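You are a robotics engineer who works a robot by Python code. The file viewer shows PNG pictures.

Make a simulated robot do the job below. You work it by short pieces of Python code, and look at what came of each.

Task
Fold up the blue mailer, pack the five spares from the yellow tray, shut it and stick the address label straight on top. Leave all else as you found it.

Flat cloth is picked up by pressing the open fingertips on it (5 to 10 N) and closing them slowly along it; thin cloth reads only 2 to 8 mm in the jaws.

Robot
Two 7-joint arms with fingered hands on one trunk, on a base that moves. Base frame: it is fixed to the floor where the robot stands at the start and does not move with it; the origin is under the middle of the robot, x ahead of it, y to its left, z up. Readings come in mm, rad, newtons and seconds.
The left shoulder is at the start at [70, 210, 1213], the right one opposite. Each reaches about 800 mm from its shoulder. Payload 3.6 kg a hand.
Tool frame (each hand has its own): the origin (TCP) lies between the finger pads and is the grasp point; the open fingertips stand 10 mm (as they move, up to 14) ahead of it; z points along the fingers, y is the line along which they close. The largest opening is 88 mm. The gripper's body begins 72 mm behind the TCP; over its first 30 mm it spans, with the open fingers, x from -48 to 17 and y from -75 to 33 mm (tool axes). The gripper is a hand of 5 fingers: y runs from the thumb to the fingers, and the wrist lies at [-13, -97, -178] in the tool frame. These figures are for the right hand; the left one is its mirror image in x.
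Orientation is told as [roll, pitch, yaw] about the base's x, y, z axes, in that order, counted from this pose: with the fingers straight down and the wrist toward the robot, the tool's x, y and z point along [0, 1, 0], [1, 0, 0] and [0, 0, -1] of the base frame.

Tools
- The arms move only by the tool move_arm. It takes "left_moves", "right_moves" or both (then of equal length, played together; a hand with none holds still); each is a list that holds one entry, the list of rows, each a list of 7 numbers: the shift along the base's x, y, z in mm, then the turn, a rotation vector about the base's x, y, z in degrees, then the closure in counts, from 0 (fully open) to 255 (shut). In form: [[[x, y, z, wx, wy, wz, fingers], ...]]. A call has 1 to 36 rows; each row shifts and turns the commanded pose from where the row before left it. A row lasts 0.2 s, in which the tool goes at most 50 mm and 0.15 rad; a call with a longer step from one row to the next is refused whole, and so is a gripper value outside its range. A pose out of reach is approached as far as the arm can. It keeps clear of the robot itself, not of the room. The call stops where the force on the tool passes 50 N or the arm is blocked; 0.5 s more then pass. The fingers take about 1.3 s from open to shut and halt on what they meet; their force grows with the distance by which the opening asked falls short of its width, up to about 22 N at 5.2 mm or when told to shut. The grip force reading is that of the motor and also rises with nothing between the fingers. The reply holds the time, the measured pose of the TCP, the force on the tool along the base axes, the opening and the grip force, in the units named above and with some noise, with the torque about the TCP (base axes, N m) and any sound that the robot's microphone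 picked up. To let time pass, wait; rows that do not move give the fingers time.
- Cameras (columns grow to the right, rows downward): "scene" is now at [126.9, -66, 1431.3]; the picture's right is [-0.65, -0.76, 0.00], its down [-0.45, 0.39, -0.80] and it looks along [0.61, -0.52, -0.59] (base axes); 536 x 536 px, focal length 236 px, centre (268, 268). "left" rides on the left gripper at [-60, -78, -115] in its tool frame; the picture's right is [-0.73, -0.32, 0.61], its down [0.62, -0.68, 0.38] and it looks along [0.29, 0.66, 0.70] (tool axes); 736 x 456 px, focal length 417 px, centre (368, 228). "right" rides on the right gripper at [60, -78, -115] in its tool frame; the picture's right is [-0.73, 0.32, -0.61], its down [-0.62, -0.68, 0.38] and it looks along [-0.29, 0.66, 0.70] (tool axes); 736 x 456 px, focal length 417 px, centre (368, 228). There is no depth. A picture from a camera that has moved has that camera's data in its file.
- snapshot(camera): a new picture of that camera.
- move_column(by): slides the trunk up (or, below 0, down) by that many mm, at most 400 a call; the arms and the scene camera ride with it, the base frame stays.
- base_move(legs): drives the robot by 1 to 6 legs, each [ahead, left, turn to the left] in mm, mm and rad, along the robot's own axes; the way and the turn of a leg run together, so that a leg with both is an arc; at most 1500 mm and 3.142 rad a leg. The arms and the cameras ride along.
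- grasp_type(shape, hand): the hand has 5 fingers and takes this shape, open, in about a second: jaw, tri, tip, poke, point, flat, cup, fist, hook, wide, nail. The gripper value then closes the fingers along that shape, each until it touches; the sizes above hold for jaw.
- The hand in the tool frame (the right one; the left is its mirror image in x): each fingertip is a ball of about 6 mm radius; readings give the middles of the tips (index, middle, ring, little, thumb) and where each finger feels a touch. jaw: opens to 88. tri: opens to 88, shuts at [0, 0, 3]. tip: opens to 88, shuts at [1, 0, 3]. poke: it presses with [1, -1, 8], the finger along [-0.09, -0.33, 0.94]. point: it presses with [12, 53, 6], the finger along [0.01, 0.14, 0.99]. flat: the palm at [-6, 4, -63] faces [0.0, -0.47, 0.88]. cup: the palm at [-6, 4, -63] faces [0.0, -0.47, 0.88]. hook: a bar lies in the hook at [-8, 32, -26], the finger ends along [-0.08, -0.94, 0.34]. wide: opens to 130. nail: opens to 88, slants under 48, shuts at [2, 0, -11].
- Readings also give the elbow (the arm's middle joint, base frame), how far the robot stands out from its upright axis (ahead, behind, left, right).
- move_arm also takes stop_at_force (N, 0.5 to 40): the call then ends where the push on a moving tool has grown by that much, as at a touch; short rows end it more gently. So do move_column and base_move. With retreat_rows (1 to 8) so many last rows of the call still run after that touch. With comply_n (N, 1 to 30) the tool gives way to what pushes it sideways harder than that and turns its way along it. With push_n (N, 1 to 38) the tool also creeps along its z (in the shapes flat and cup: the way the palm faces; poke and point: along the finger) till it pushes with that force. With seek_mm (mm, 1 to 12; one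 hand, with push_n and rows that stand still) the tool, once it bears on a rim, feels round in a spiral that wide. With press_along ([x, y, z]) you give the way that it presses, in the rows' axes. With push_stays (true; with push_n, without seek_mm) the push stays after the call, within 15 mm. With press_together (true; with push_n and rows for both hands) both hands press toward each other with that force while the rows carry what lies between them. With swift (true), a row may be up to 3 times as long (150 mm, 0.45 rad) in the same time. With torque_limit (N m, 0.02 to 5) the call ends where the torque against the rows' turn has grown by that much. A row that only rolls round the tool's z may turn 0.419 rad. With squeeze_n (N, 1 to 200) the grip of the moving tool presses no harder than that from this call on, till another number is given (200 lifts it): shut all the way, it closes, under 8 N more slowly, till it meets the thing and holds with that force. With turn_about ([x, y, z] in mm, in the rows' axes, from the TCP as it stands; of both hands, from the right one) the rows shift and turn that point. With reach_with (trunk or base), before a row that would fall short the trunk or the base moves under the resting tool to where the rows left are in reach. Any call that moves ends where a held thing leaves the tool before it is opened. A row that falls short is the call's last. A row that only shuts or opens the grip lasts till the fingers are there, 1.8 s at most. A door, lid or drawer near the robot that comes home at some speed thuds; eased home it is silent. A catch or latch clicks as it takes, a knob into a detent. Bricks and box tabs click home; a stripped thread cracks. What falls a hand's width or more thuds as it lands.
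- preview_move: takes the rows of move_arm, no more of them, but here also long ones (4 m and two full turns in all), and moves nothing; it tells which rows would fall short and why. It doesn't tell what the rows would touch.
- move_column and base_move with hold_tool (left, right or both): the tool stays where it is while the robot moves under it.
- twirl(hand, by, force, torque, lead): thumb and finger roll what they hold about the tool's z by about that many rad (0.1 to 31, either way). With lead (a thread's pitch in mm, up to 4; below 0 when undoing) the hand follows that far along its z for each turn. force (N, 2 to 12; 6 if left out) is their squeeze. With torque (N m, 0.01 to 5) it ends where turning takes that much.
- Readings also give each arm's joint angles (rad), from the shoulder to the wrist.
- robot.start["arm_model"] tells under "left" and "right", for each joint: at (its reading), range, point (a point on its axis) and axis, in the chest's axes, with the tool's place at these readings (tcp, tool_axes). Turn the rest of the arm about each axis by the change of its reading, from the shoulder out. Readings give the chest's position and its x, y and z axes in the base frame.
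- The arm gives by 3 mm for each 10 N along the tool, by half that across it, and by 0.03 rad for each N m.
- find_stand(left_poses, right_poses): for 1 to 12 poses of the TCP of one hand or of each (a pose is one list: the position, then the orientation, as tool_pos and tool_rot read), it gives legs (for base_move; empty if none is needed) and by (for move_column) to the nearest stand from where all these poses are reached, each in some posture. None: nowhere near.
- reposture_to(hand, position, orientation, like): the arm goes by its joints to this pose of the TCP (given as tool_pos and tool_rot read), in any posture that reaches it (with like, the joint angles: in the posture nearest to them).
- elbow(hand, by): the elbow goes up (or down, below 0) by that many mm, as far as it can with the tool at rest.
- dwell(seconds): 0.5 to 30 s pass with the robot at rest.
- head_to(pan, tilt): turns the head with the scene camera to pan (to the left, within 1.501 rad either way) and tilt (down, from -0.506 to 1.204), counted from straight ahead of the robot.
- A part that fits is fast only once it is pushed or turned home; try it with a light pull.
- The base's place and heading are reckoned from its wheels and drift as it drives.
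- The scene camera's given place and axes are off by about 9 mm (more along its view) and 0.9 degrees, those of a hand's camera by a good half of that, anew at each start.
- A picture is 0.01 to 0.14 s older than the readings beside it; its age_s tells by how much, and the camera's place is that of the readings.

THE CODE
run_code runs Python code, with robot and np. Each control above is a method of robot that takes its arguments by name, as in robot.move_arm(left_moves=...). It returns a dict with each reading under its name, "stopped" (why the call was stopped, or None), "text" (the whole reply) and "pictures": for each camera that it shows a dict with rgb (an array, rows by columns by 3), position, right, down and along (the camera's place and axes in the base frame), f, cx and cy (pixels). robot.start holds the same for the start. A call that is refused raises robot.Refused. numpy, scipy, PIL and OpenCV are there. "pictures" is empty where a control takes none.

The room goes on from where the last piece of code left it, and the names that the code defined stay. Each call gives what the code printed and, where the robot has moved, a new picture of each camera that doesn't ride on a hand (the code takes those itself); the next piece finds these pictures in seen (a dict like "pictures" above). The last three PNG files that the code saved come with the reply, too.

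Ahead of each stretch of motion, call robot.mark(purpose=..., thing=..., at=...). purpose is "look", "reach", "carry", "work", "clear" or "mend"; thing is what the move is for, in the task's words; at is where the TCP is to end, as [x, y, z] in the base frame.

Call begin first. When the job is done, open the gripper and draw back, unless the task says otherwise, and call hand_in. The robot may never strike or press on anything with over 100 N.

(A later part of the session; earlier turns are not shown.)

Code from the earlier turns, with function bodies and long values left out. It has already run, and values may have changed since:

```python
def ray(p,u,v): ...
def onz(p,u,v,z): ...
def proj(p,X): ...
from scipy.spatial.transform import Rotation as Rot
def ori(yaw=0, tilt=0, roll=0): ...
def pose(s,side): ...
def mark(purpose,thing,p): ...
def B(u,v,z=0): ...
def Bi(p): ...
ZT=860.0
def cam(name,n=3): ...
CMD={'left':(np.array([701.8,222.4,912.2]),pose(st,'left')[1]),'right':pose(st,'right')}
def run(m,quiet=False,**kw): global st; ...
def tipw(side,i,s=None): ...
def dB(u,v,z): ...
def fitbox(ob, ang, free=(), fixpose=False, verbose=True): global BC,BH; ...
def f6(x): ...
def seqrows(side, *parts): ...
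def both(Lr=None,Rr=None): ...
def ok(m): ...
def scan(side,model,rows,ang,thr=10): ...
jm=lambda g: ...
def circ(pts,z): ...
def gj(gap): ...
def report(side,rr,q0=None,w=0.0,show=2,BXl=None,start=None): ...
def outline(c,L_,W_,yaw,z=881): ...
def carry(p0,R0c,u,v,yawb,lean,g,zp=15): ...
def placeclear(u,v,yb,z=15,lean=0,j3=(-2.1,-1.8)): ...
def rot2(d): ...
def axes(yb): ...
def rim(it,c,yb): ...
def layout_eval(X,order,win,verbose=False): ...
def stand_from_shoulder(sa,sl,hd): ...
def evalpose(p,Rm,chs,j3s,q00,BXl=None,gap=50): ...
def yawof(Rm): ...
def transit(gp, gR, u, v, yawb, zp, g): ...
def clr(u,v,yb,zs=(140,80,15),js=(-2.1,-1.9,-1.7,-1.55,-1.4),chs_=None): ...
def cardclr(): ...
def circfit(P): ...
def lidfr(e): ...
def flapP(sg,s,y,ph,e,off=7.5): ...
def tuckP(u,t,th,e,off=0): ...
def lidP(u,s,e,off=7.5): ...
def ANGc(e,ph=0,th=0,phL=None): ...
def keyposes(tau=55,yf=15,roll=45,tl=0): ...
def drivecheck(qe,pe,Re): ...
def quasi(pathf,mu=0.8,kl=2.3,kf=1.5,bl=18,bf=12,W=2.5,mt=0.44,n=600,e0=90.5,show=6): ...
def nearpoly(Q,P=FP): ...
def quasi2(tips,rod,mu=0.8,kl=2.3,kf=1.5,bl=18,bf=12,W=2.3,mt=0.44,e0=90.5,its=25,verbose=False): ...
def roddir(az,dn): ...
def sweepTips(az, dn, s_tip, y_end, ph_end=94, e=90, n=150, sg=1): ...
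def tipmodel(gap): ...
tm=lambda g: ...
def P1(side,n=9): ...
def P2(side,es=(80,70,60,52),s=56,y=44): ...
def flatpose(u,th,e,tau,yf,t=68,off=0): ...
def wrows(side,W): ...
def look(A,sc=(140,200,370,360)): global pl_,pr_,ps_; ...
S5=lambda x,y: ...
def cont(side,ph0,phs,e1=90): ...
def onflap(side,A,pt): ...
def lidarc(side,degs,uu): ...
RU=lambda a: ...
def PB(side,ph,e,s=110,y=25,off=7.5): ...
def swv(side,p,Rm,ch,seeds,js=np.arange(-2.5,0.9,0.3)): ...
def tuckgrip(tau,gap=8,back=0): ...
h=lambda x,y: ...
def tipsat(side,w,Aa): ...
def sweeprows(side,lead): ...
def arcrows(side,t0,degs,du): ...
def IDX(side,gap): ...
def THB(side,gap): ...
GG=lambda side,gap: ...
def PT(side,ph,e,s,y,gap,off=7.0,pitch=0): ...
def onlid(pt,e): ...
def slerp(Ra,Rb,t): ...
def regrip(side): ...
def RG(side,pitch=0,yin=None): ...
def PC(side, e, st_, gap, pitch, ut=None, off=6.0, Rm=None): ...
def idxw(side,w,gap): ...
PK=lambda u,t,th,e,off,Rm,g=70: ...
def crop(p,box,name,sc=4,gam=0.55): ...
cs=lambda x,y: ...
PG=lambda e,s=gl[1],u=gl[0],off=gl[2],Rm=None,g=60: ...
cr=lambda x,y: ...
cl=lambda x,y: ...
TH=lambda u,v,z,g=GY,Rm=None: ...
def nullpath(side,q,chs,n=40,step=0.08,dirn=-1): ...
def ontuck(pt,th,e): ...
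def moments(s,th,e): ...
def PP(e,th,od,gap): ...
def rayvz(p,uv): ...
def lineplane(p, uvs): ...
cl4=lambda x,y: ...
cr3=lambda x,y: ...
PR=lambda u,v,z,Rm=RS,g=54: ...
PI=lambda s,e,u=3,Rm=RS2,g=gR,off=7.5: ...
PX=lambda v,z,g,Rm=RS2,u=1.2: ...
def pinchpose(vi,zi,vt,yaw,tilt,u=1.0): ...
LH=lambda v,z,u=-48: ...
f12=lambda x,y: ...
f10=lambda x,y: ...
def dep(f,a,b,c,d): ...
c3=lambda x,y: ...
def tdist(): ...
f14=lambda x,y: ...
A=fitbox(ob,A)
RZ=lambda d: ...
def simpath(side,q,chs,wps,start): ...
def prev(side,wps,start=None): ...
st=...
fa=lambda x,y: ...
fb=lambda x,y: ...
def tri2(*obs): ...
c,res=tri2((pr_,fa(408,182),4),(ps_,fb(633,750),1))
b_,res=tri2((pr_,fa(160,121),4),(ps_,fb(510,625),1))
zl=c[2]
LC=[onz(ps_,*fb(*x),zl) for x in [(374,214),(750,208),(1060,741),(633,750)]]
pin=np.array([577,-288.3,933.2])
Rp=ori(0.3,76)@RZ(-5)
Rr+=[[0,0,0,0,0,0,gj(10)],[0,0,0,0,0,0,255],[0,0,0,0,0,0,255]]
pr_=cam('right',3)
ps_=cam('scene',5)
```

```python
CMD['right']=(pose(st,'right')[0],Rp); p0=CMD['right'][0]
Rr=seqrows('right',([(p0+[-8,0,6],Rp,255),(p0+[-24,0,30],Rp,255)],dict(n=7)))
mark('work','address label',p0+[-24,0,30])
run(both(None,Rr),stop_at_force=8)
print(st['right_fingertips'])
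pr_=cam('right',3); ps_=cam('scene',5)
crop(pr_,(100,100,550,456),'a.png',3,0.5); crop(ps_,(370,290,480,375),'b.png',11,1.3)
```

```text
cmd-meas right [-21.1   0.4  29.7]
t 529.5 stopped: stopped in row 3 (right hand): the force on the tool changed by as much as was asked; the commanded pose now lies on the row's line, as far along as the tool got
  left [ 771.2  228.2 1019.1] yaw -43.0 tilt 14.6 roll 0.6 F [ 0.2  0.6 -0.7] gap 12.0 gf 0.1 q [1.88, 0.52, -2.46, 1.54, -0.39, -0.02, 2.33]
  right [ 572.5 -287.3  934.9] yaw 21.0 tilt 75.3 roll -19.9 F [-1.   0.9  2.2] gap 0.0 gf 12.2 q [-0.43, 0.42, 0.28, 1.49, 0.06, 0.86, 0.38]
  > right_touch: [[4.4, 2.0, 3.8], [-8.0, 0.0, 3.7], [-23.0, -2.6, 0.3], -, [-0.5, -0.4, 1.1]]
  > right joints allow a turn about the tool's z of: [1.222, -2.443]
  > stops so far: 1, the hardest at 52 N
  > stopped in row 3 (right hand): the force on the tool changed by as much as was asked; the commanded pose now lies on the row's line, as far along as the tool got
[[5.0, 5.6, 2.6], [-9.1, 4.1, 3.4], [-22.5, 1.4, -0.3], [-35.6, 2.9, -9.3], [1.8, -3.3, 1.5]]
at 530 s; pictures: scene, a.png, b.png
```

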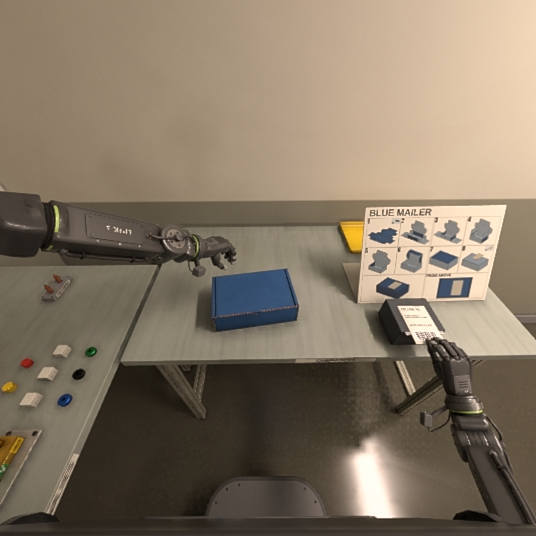

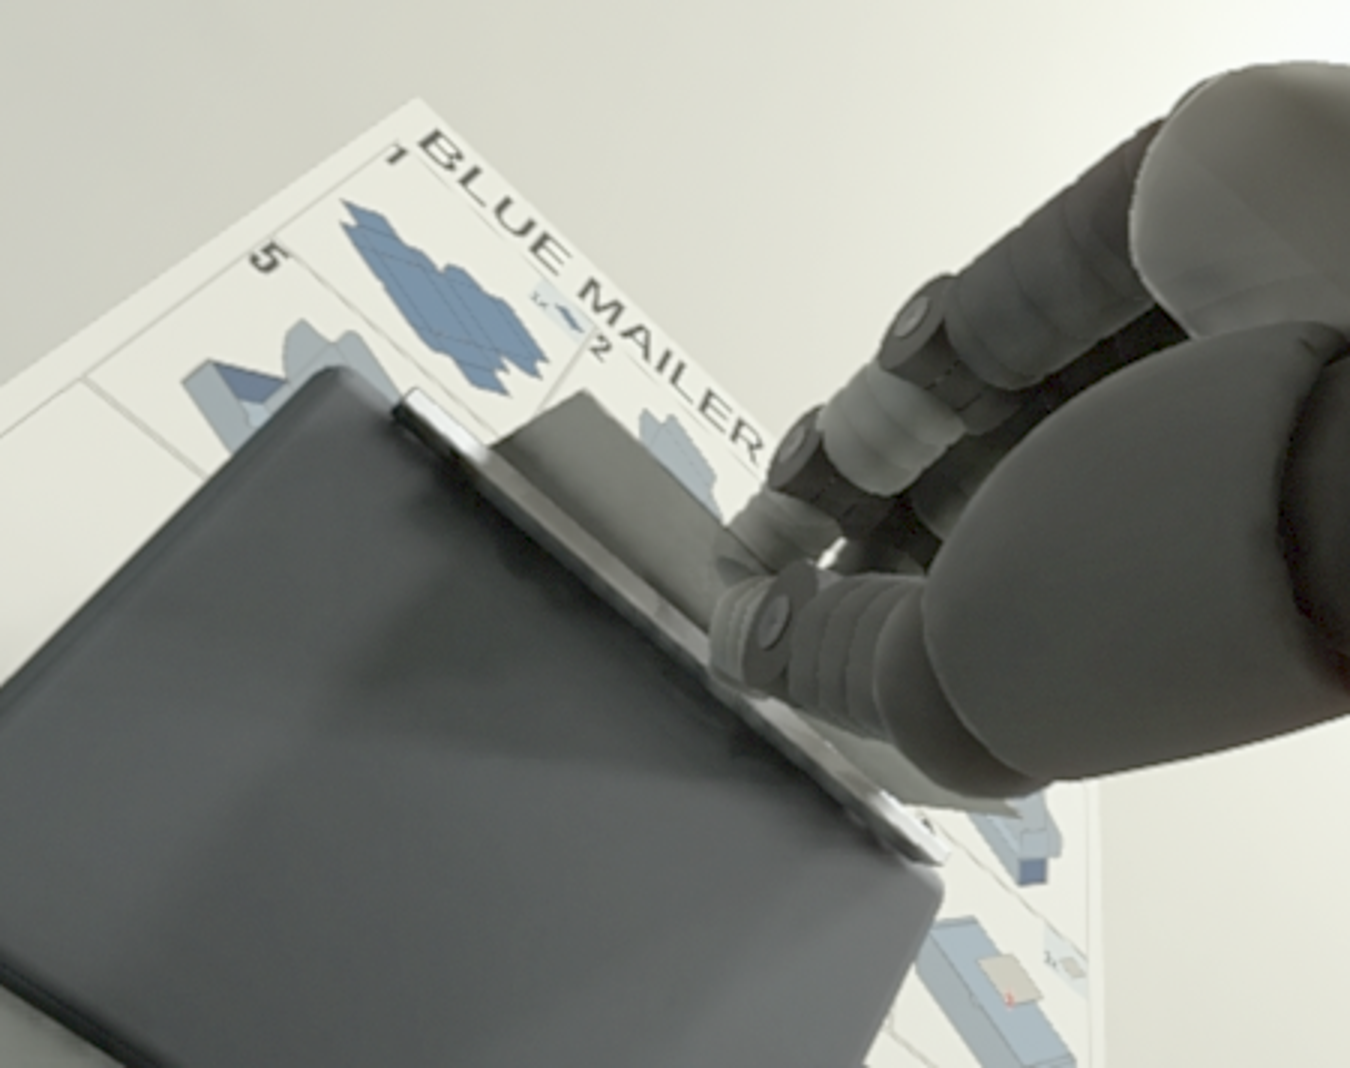

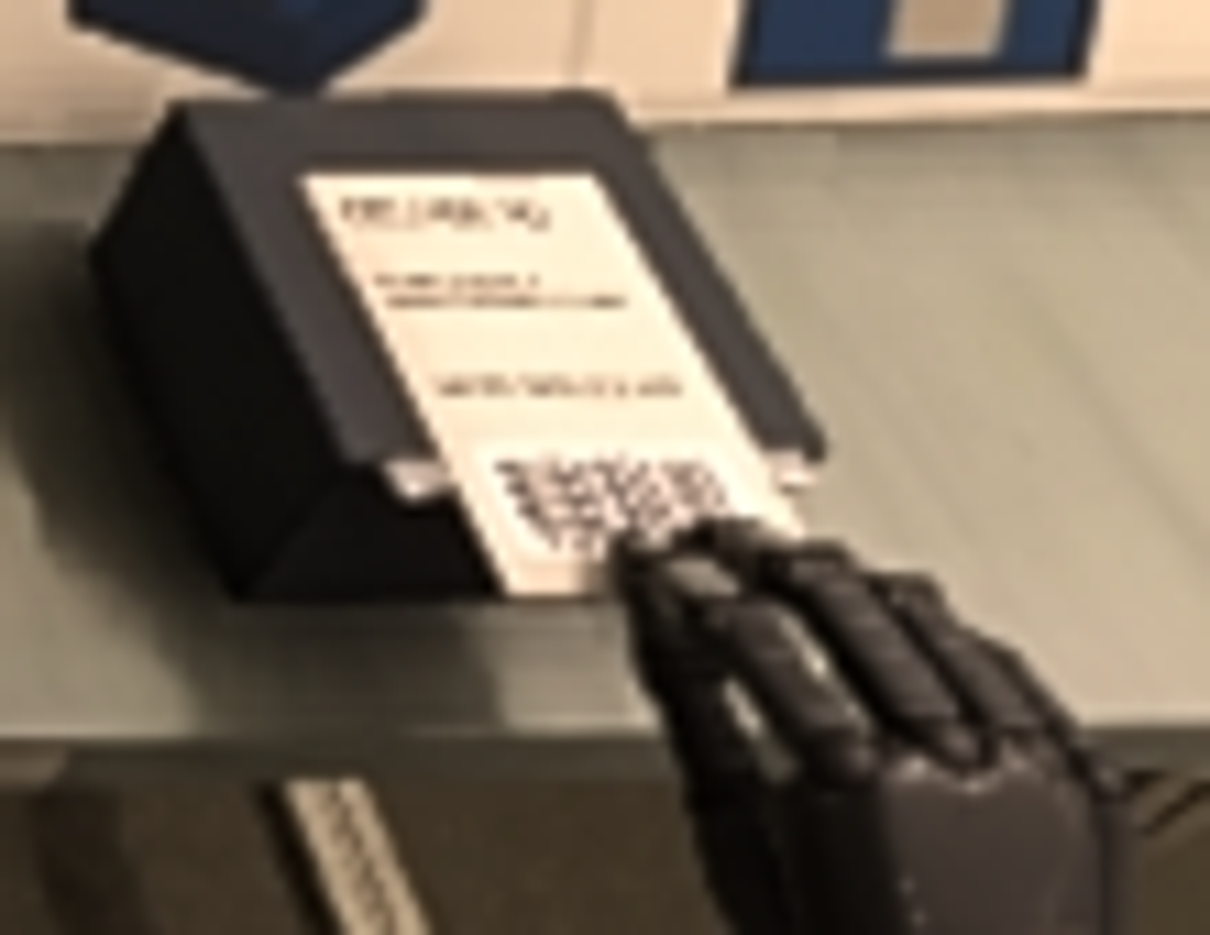

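```python
CMD['right']=(pose(st,'right')[0],Rp); p0=CMD['right'][0]
pA=p0+[-12,15,75]
Rr=seqrows('right',([(p0+[-3,0,12],Rp,255),(p0+[-10,3,45],Rp,255),(pA,Rp,255)],dict(n=8)))
mark('carry','address label',pA)
run(both(None,Rr))
print(st['right_fingertips'])
pr_=cam('right',3); ps_=cam('scene',5)
crop(pr_,(100,100,550,456),'a.png',3,0.6); crop(ps_,(370,270,490,375),'b.png',10,1.3)
```

```text
cmd-meas right [1.3 1.9 0.4]
t 531.5 stopped: None
  left [ 771.4  228.4 1019.3] yaw -43.0 tilt 14.7 roll 0.7 F [-0.6 -0.2  0.4] gap 12.0 gf 0.0 q [1.88, 0.52, -2.46, 1.54, -0.39, -0.02, 2.33]
  right [ 559.2 -274.2 1009.5] yaw 20.5 tilt 75.0 roll -19.4 F [0.1 1.3 0.1] gap 0.0 gf 11.8 q [-0.59, 0.42, 0.38, 1.84, 0.1, 0.64, 0.39]
  > right_touch: [[4.8, 2.4, 2.8], [-8.7, 0.7, 3.4], -, -, [-0.1, 1.7, 1.4]]
  > right joints allow a turn about the tool's z of: [1.047, -3.491]
  > stops so far: 1, the hardest at 52 N
[[5.0, 5.6, 2.6], [-9.2, 5.0, 3.2], [-23.2, 0.3, -1.3], [-35.9, 1.7, -10.4], [0.6, -2.2, 1.2]]
at 532 s; pictures: scene, a.png, b.png
```

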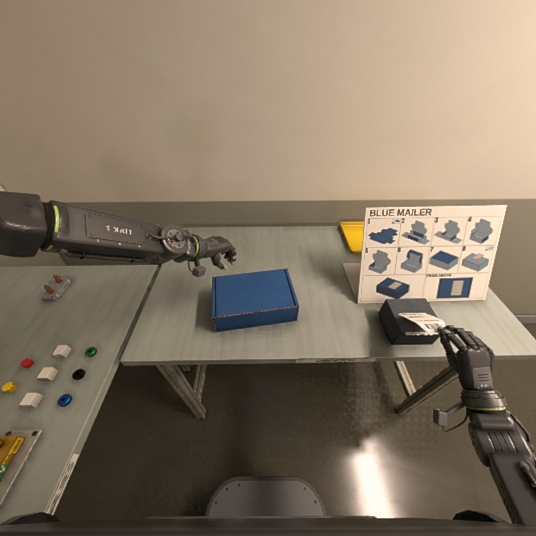

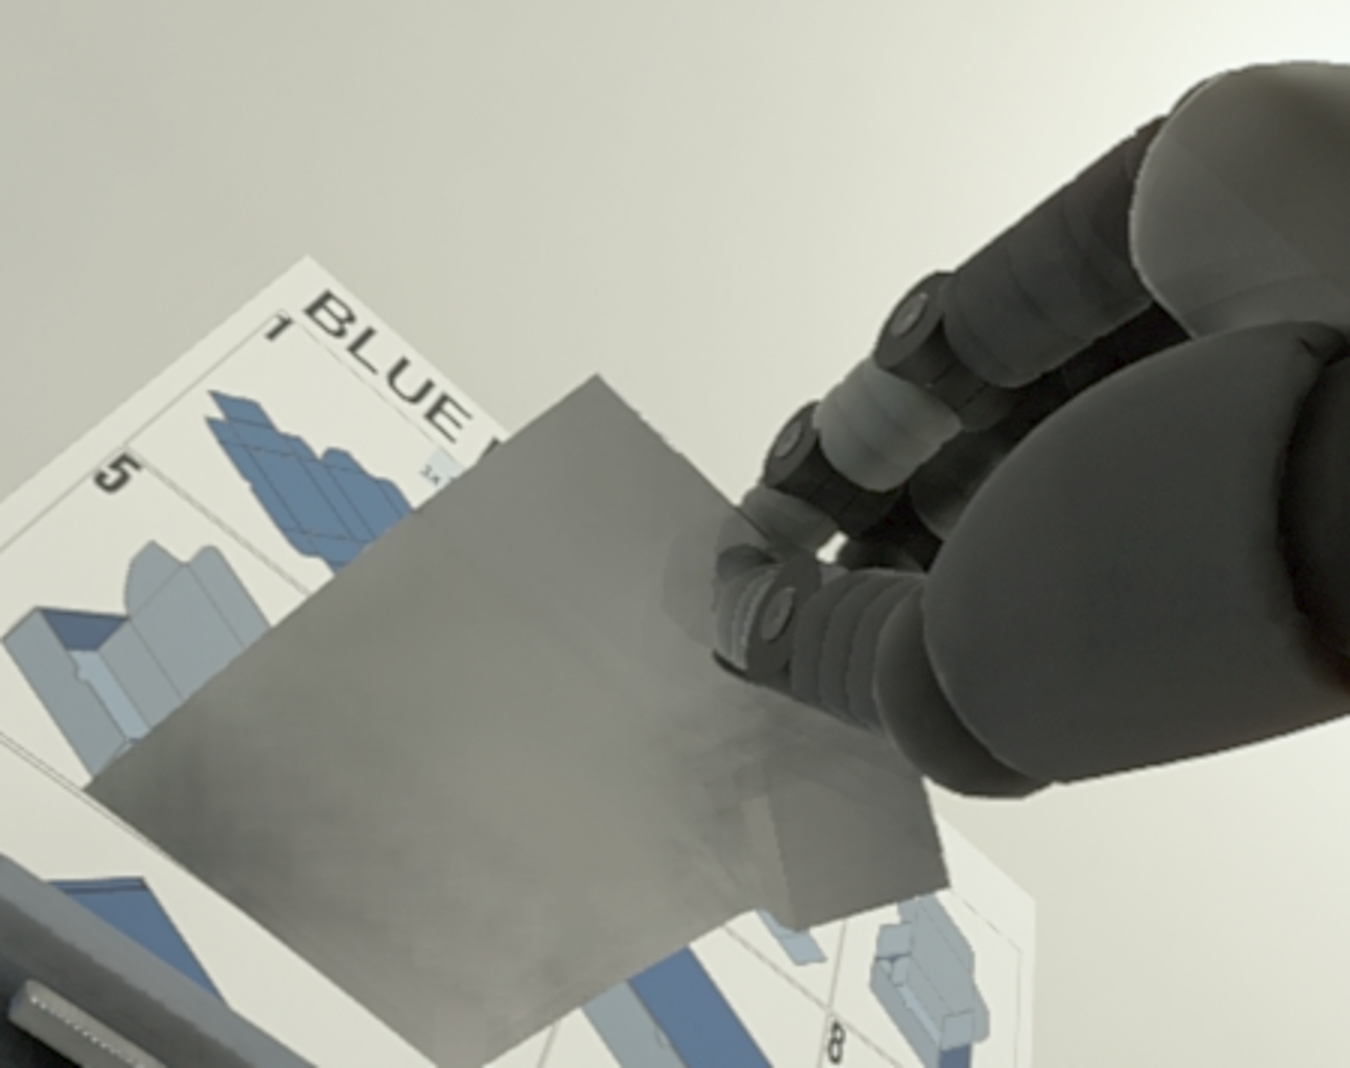

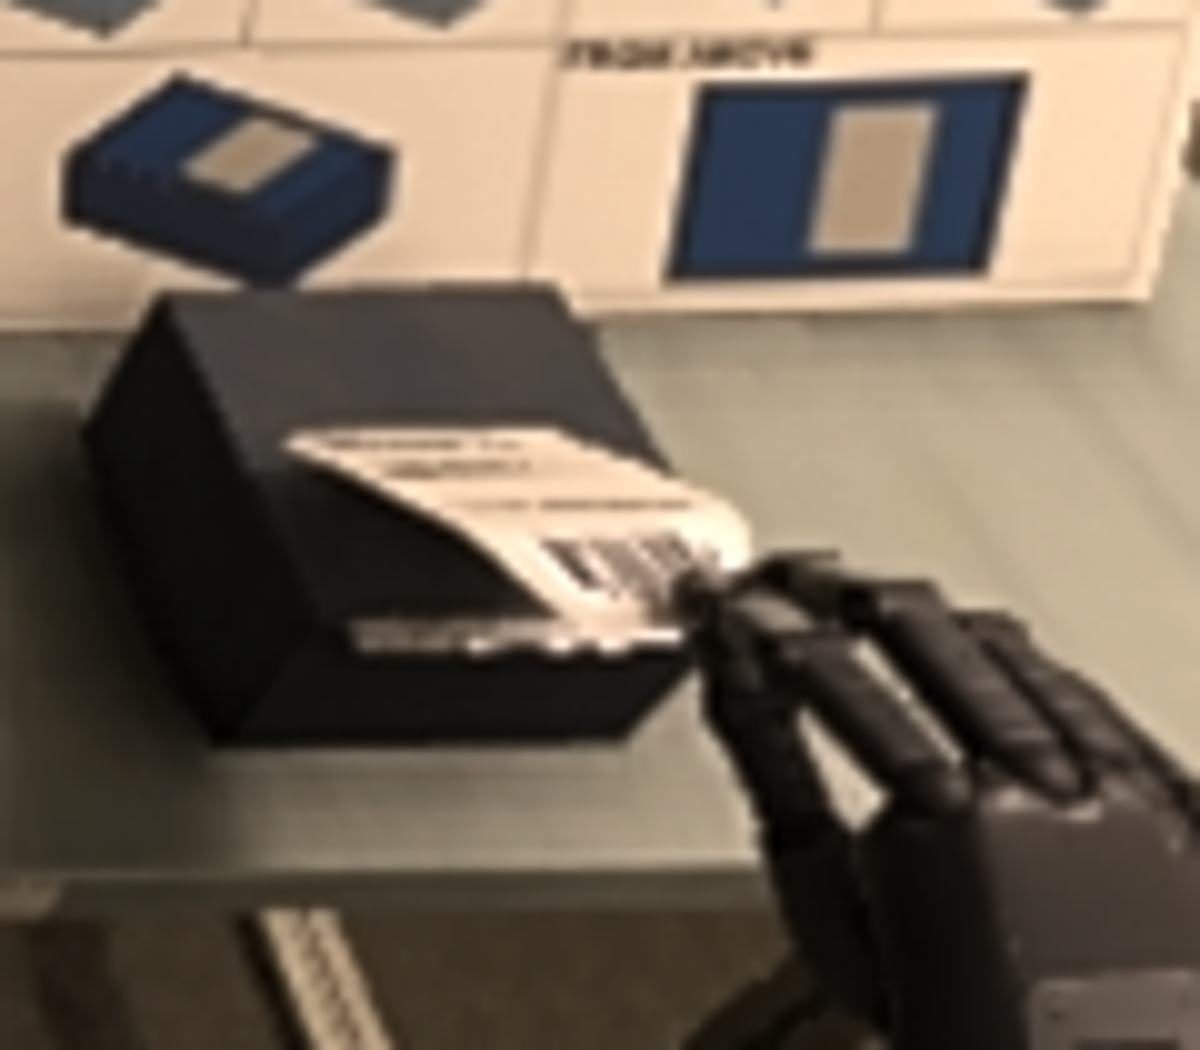

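```python
fa=lambda x,y:(100+x/3,100+y/3); fb=lambda x,y:(370+x/10,270+y/10)
NL,r1=tri2((pr_,fa(597,374),4),(ps_,fb(578,632),1))
FL,r2=tri2((pr_,fa(84,790),4),(ps_,fb(283,440),1))
FR,r3=tri2((pr_,fa(462,1085),4),(ps_,fb(555,428),1))
print(NL,r1,FL,r2,FR,r3,np.linalg.norm(NL-FL),np.linalg.norm(FR-FL))
p_,R_=pose(st,'right')
for x in (NL,FL,FR): print(R_.T@(x-p_), x-p_)
crop(pr_,(250,200,450,420),'a.png',6,0.8)
```

```text
[ 554.4 -237.1 1010.9] [0.0, 0.2] [ 646.2 -230.6  949.5] [0.3, 1.2] [ 652.  -306.6  946.5] [0.6, 2.4] 110.59752432634717 76.24064679116272
[36.9  3.6 -4.8] [-4.8 37.1  1.4]
[ 46.  -32.9  99.3] [ 86.9  43.5 -60. ]
[-29.6 -41.3 105.1] [ 92.7 -32.4 -63. ]
at 532 s; pictures: a.png
```

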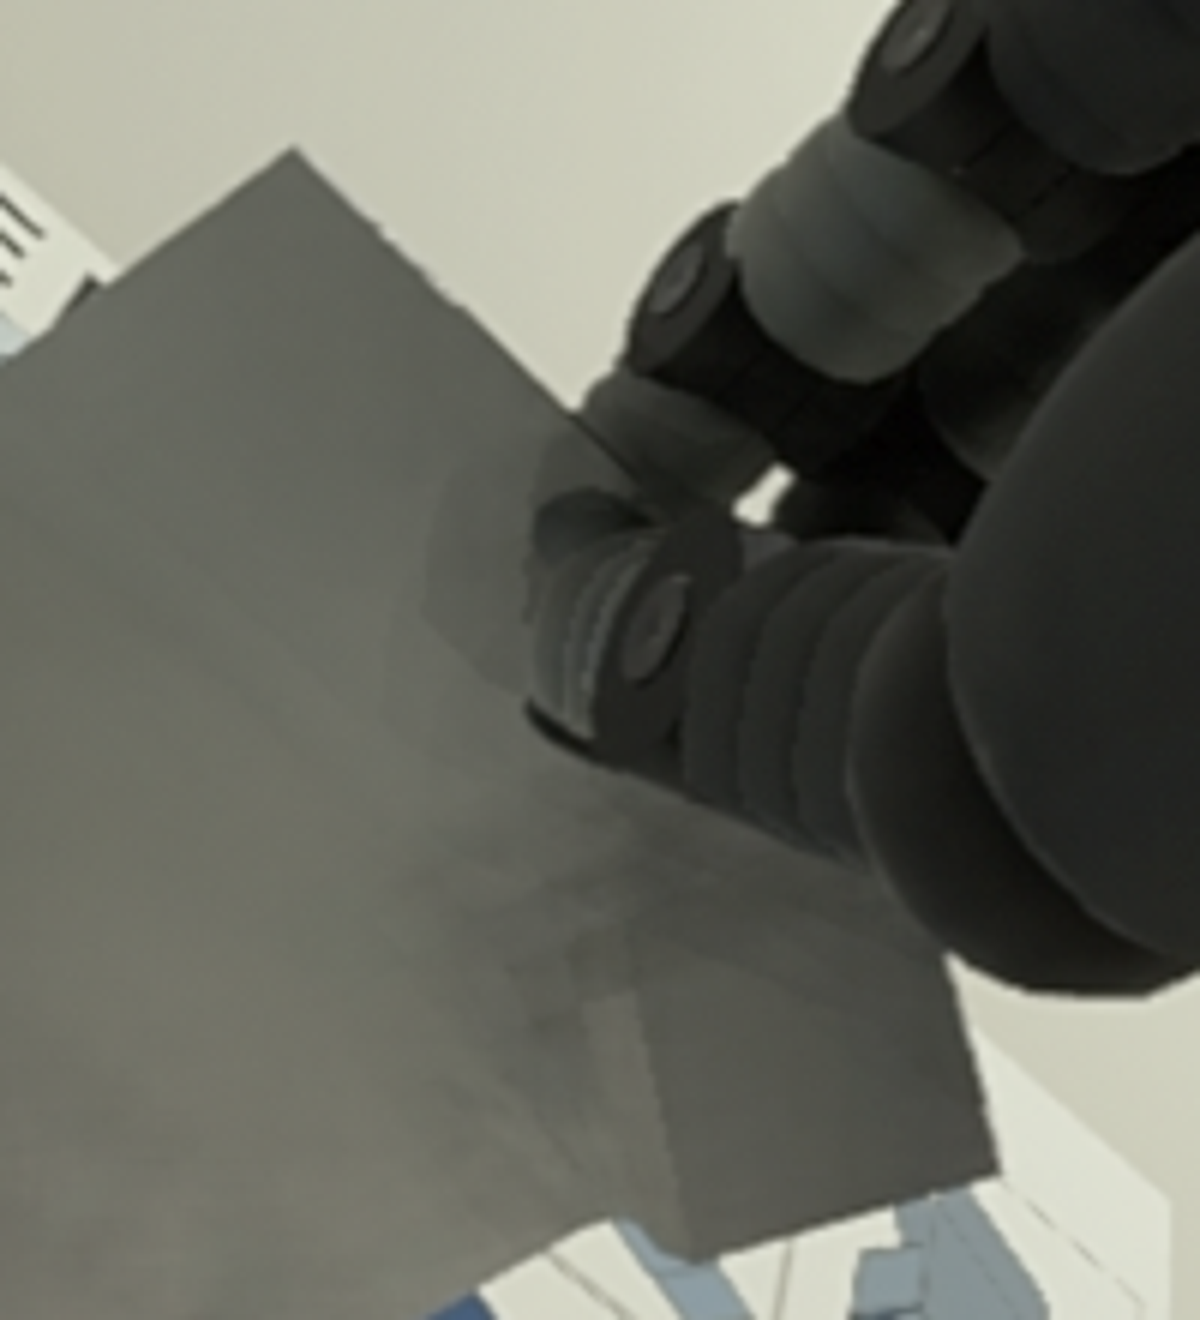

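```python
def onpl(p,uv,p0,n):
    o,d=ray(p,*uv); return o+d*((p0-o)@n)/(d@n)
wv=(FR-FL)/np.linalg.norm(FR-FL); print(wv)
for x in [(948,886),(795,930),(760,908),(690,945),(580,1008),(462,1085)]:
    X=onpl(pr_,fa(*x),FR,wv); print(x,X,X-p_)
for x in [(578,632),(520,580),(470,535),(380,485),(283,440)]:
    X=onpl(ps_,fb(*x),FL,wv); print('L',x,X,X-p_)
for x in [(752,555),(745,515),(715,495),(640,462),(555,428)]:
    X=onpl(ps_,fb(*x),FR,wv); print('R',x,X,X-p_)
crop(ps_,(392,305,452,342),'b.png',20,1.8)
crop(pr_,(330,330,430,430),'a.png',9,0.9)
```

```text
[ 0.1 -1.  -0. ]
(948, 886) [ 569.3 -314.9  997.7] [ 10.1 -40.8 -11.8]
(795, 930) [ 593.9 -312.6  986.4] [ 34.7 -38.4 -23.1]
(760, 908) [ 604.8 -311.8  987.7] [ 45.5 -37.7 -21.8]
(690, 945) [ 616.  -310.6  979.3] [ 56.8 -36.5 -30.2]
(580, 1008) [ 634.2 -308.7  964.5] [ 74.9 -34.5 -45. ]
(462, 1085) [ 653.2 -306.5  946.2] [ 93.9 -32.3 -63.3]
L (578, 632) [ 556.6 -239.8 1007.1] [-2.7 34.4 -2.4]
L (520, 580) [ 573.9 -238.1 1000.1] [14.7 36.  -9.4]
L (470, 535) [ 589.9 -236.7  993.7] [ 30.6  37.5 -15.8]
L (380, 485) [ 615.7 -234.   975.4] [ 56.4  40.2 -34.1]
L (283, 440) [ 645.3 -230.8  951.5] [ 86.   43.4 -58. ]
R (752, 555) [ 592.1 -312.5  980.4] [ 32.8 -38.4 -29.1]
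R (745, 515) [ 599.9 -312.1  985.8] [ 40.6 -38.  -23.7]
R (715, 495) [ 608.2 -311.3  981.7] [ 48.9 -37.2 -27.8]
R (640, 462) [ 627.1 -309.3  967.7] [ 67.9 -35.2 -41.8]
R (555, 428) [ 649.8 -306.9  949.7] [ 90.6 -32.7 -59.8]
at 532 s; pictures: b.png, a.png
```

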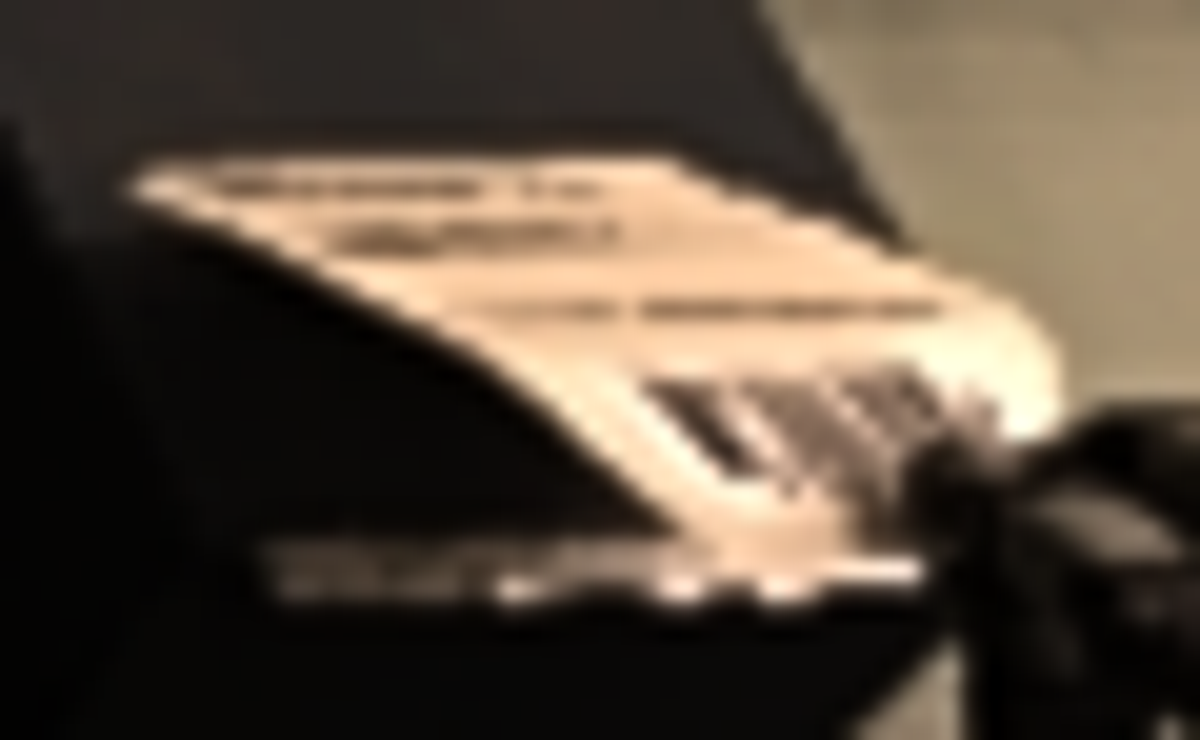

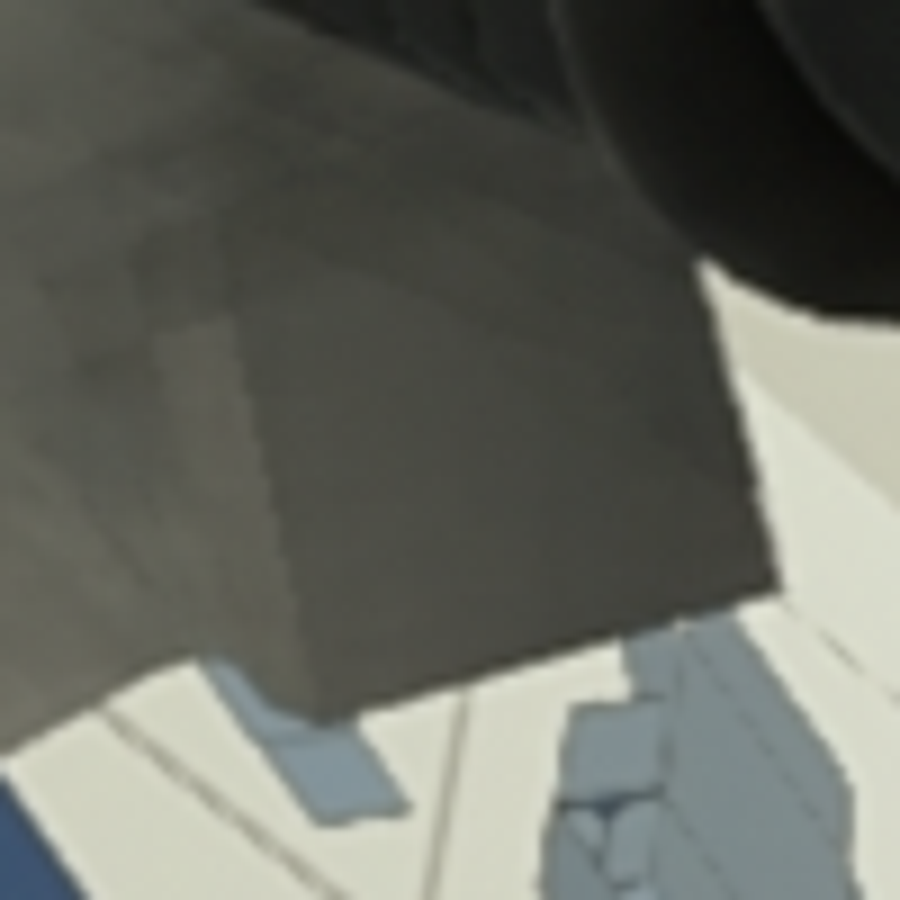

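```python
pl_=cam('left',3)
crop(ps_,(200,258,310,340),'b.png',11,0.7); crop(pl_,(380,0,736,456),'a.png',3,0.6)
```

```text
at 532 s; pictures: b.png, a.png
```

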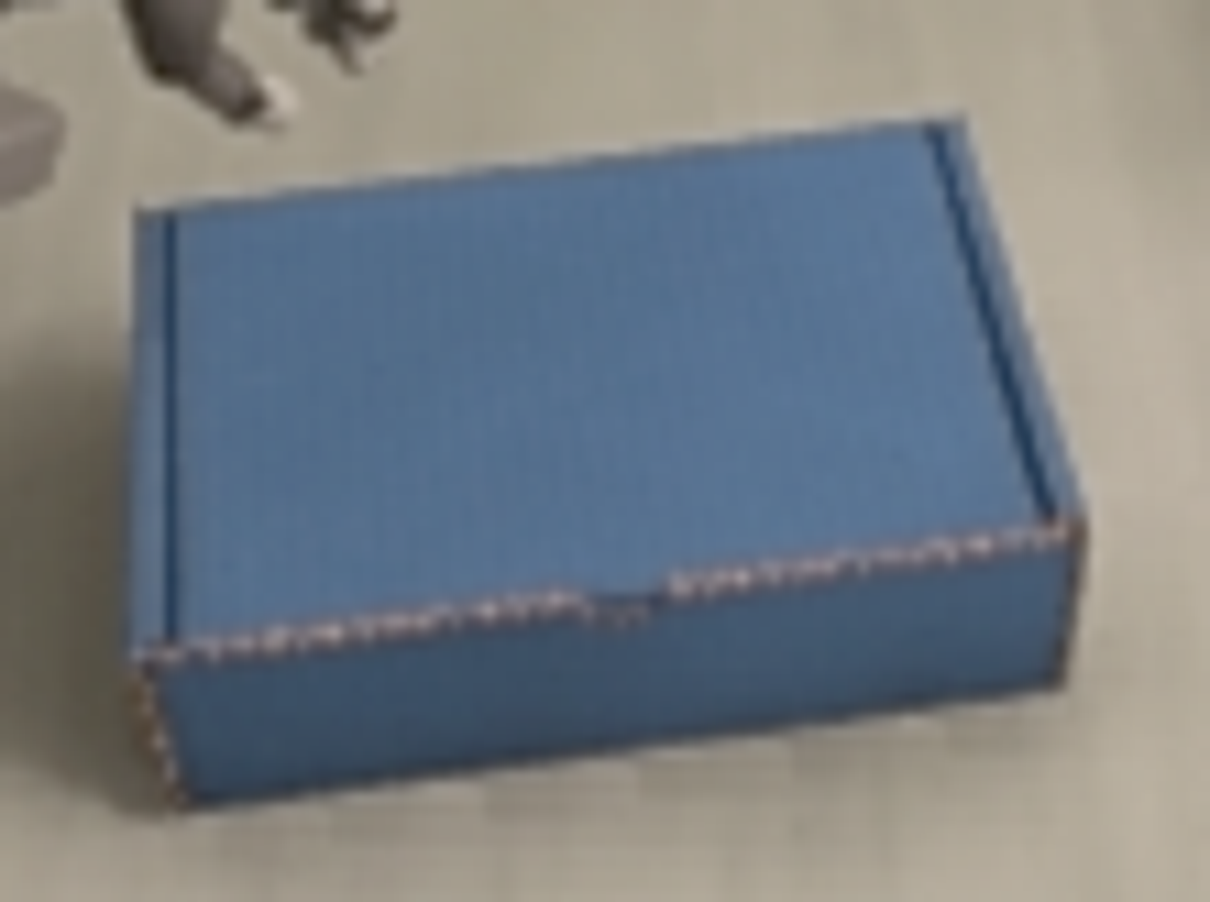

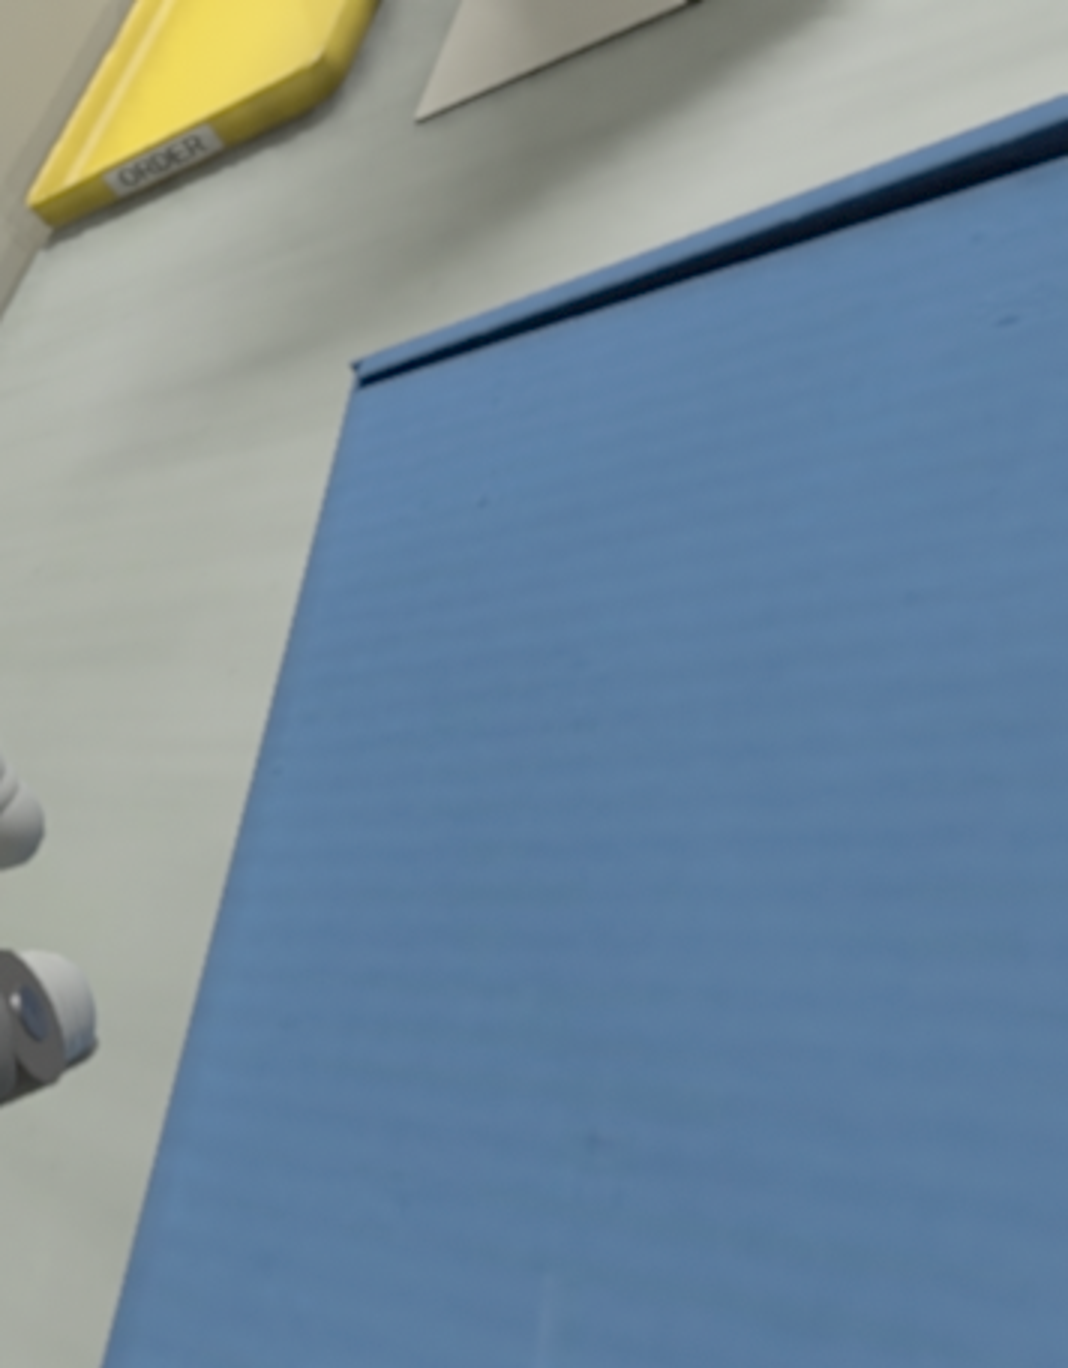

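```python
f11=lambda x,y:(200+x/11,258+y/11); f3=lambda x,y:(380+x/3,y/3)
ob=[(ps_,(-120.5,77,77),f11(136,208)),(ps_,(120.5,77,77),f11(965,116)),(ps_,(-120.5,-77,77),f11(130,657)),(ps_,(120.5,-77,77),f11(1087,517)),(ps_,(-120.5,-77,0),f11(176,810)),(ps_,(120.5,-77,0),f11(1066,688)),(pl_,(120.5,77,77),f3(350,364))]
A=fitbox(ob,A)
for x in [(350,364),(1068,95),(357,392),(102,1368)]: print(Bi(onz(pl_,*f3(*x),ZT+77.3)))
import cv2
Hh=cv2.getPerspectiveTransform(np.float32([(689,123),(841,221),(775,318),(623,236)]),np.float32([(-120.5,77),(120.5,77),(120.5,-77),(-120.5,-77)]))
print(cv2.perspectiveTransform(np.float32([[(749,183),(795,212),(747,287),(701,261)]]),Hh))
```

```text
BC [742.  160.7 860. ] BH 8.8 {'front': 90.2, 'back': 90, 'earBR': 90, 'earFR': 90, 'outR': 90, 'inR': 180, 'lid': 92, 'earBL': 90, 'earFL': 90, 'outL': 90, 'inL': 180, 'dustR': 90, 'dustL': 90, 'tuck': 88} res [ 0.2 -1.3 -1.4 -1.6  1.  -0.8  0.1  1.5  1.1  0.8 -0.9  0.4  0.4  0.5]
[120.8  77.2  77.3]
[121.9 -54.1  77.3]
[109.8  73.1  77.3]
[-102.    74.7   77.3]
[[[-17.1  55.8]
  [ 57.5  55.7]
  [ 59.  -58.3]
  [-16.  -57.6]]]
at 532 s; pictures: none, as the robot has not moved
```

```python
p_,R_=pose(st,'right')
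Et=R_.T@((FL+FR)/2-p_); wt=R_.T@wv   # far edge centre and direction in the tool frame
def align(Rm,wt):
    a=Rm@wt; b=dB(1,0,0); ax=np.cross(a,b); return Rot.from_rotvec(ax/np.linalg.norm(ax)*np.arcsin(np.linalg.norm(ax))).as_matrix()@Rm
Rl=align(R_,wt); pl=B(19,56,77+16)-Rl@Et
print(Et,Bi(pl),pl,'tilt',np.degrees(np.arccos(-Rl[2,2])))
CMD['right']=(p_,R_)
mid=(p_+pl)/2+[-5,0,22]
Rr=seqrows('right',([(mid,slerp(R_,Rl,0.5),255),(pl,Rl,255)],dict(vmax=32)))
scan('right',jm,Rr,A,thr=15); report('right',Rr,show=5)
m=both(None,Rr); mark('carry','address label',pl)
if ok(m):
    run(m)
    pr_=cam('right',3); ps_=cam('scene',5); pl_=cam('left',3)
    crop(pr_,(100,100,550,456),'a.png',3,0.6); crop(ps_,(200,250,320,350),'b.png',10,1.0); crop(pl_,(380,0,736,456),'c.png',3,0.8)
```

```text
[  8.2 -37.1 102.2] [ 15.3 -34.1 154.2] [ 710.6  140.4 1014.2] tilt 76.12696176844564
4 [ 609. -126. 1032.] [-0.4  0.2  0.1  2.  -0.   0.4  0.2] e0 m0.47 elb [ 122. -148.  996.] card 195(25) lid-arm 249 hand 187(0) wall 566
9 [ 669.   36. 1029.] [-0.2 -0.1 -0.2  1.9 -0.2  0.3 -0.1] e0 m0.27 elb [185. -39. 978.] card 230(22) lid-arm 131 hand 42(12) wall 506
13 [ 711.  140. 1014.] [-0.1 -0.4 -0.2  1.5 -0.3  0.4 -0.2] e0 m0.03 elb [235.  34. 996.] card 296(22) lid-arm 73 hand 0(13) wall 464
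min card, box-arm, box-hand, wall [195.  74.  -1. 464.]
14 rows: every row is in reach
  cmd-meas right [-0.7 -2.1 -0.3]
t 537.0 stopped: None
  left [ 772.7  229.6 1018.5] yaw -43.0 tilt 14.7 roll 0.6 F [-0.4  0.1 -0.8] gap 12.0 gf 0.1 q [1.89, 0.52, -2.46, 1.55, -0.39, -0.03, 2.33]
  right [ 711.4  142.5 1014.5] yaw 32.5 tilt 74.7 roll -27.3 F [0.3 0.  0. ] gap 0.0 gf 12.3 q [0.23, 0.13, -0.82, 1.54, 1.23, 0.73, -1.26]
  > right_touch: [[5.0, 3.4, 1.5], [-8.6, 0.7, 2.3], -, -, [-0.2, 0.8, 2.1]]
  > right joints allow a turn about the tool's z of: [0.698, -2.618]
  > stops so far: 1, the hardest at 52 N
at 537 s; pictures: scene, a.png, b.png, c.png
```

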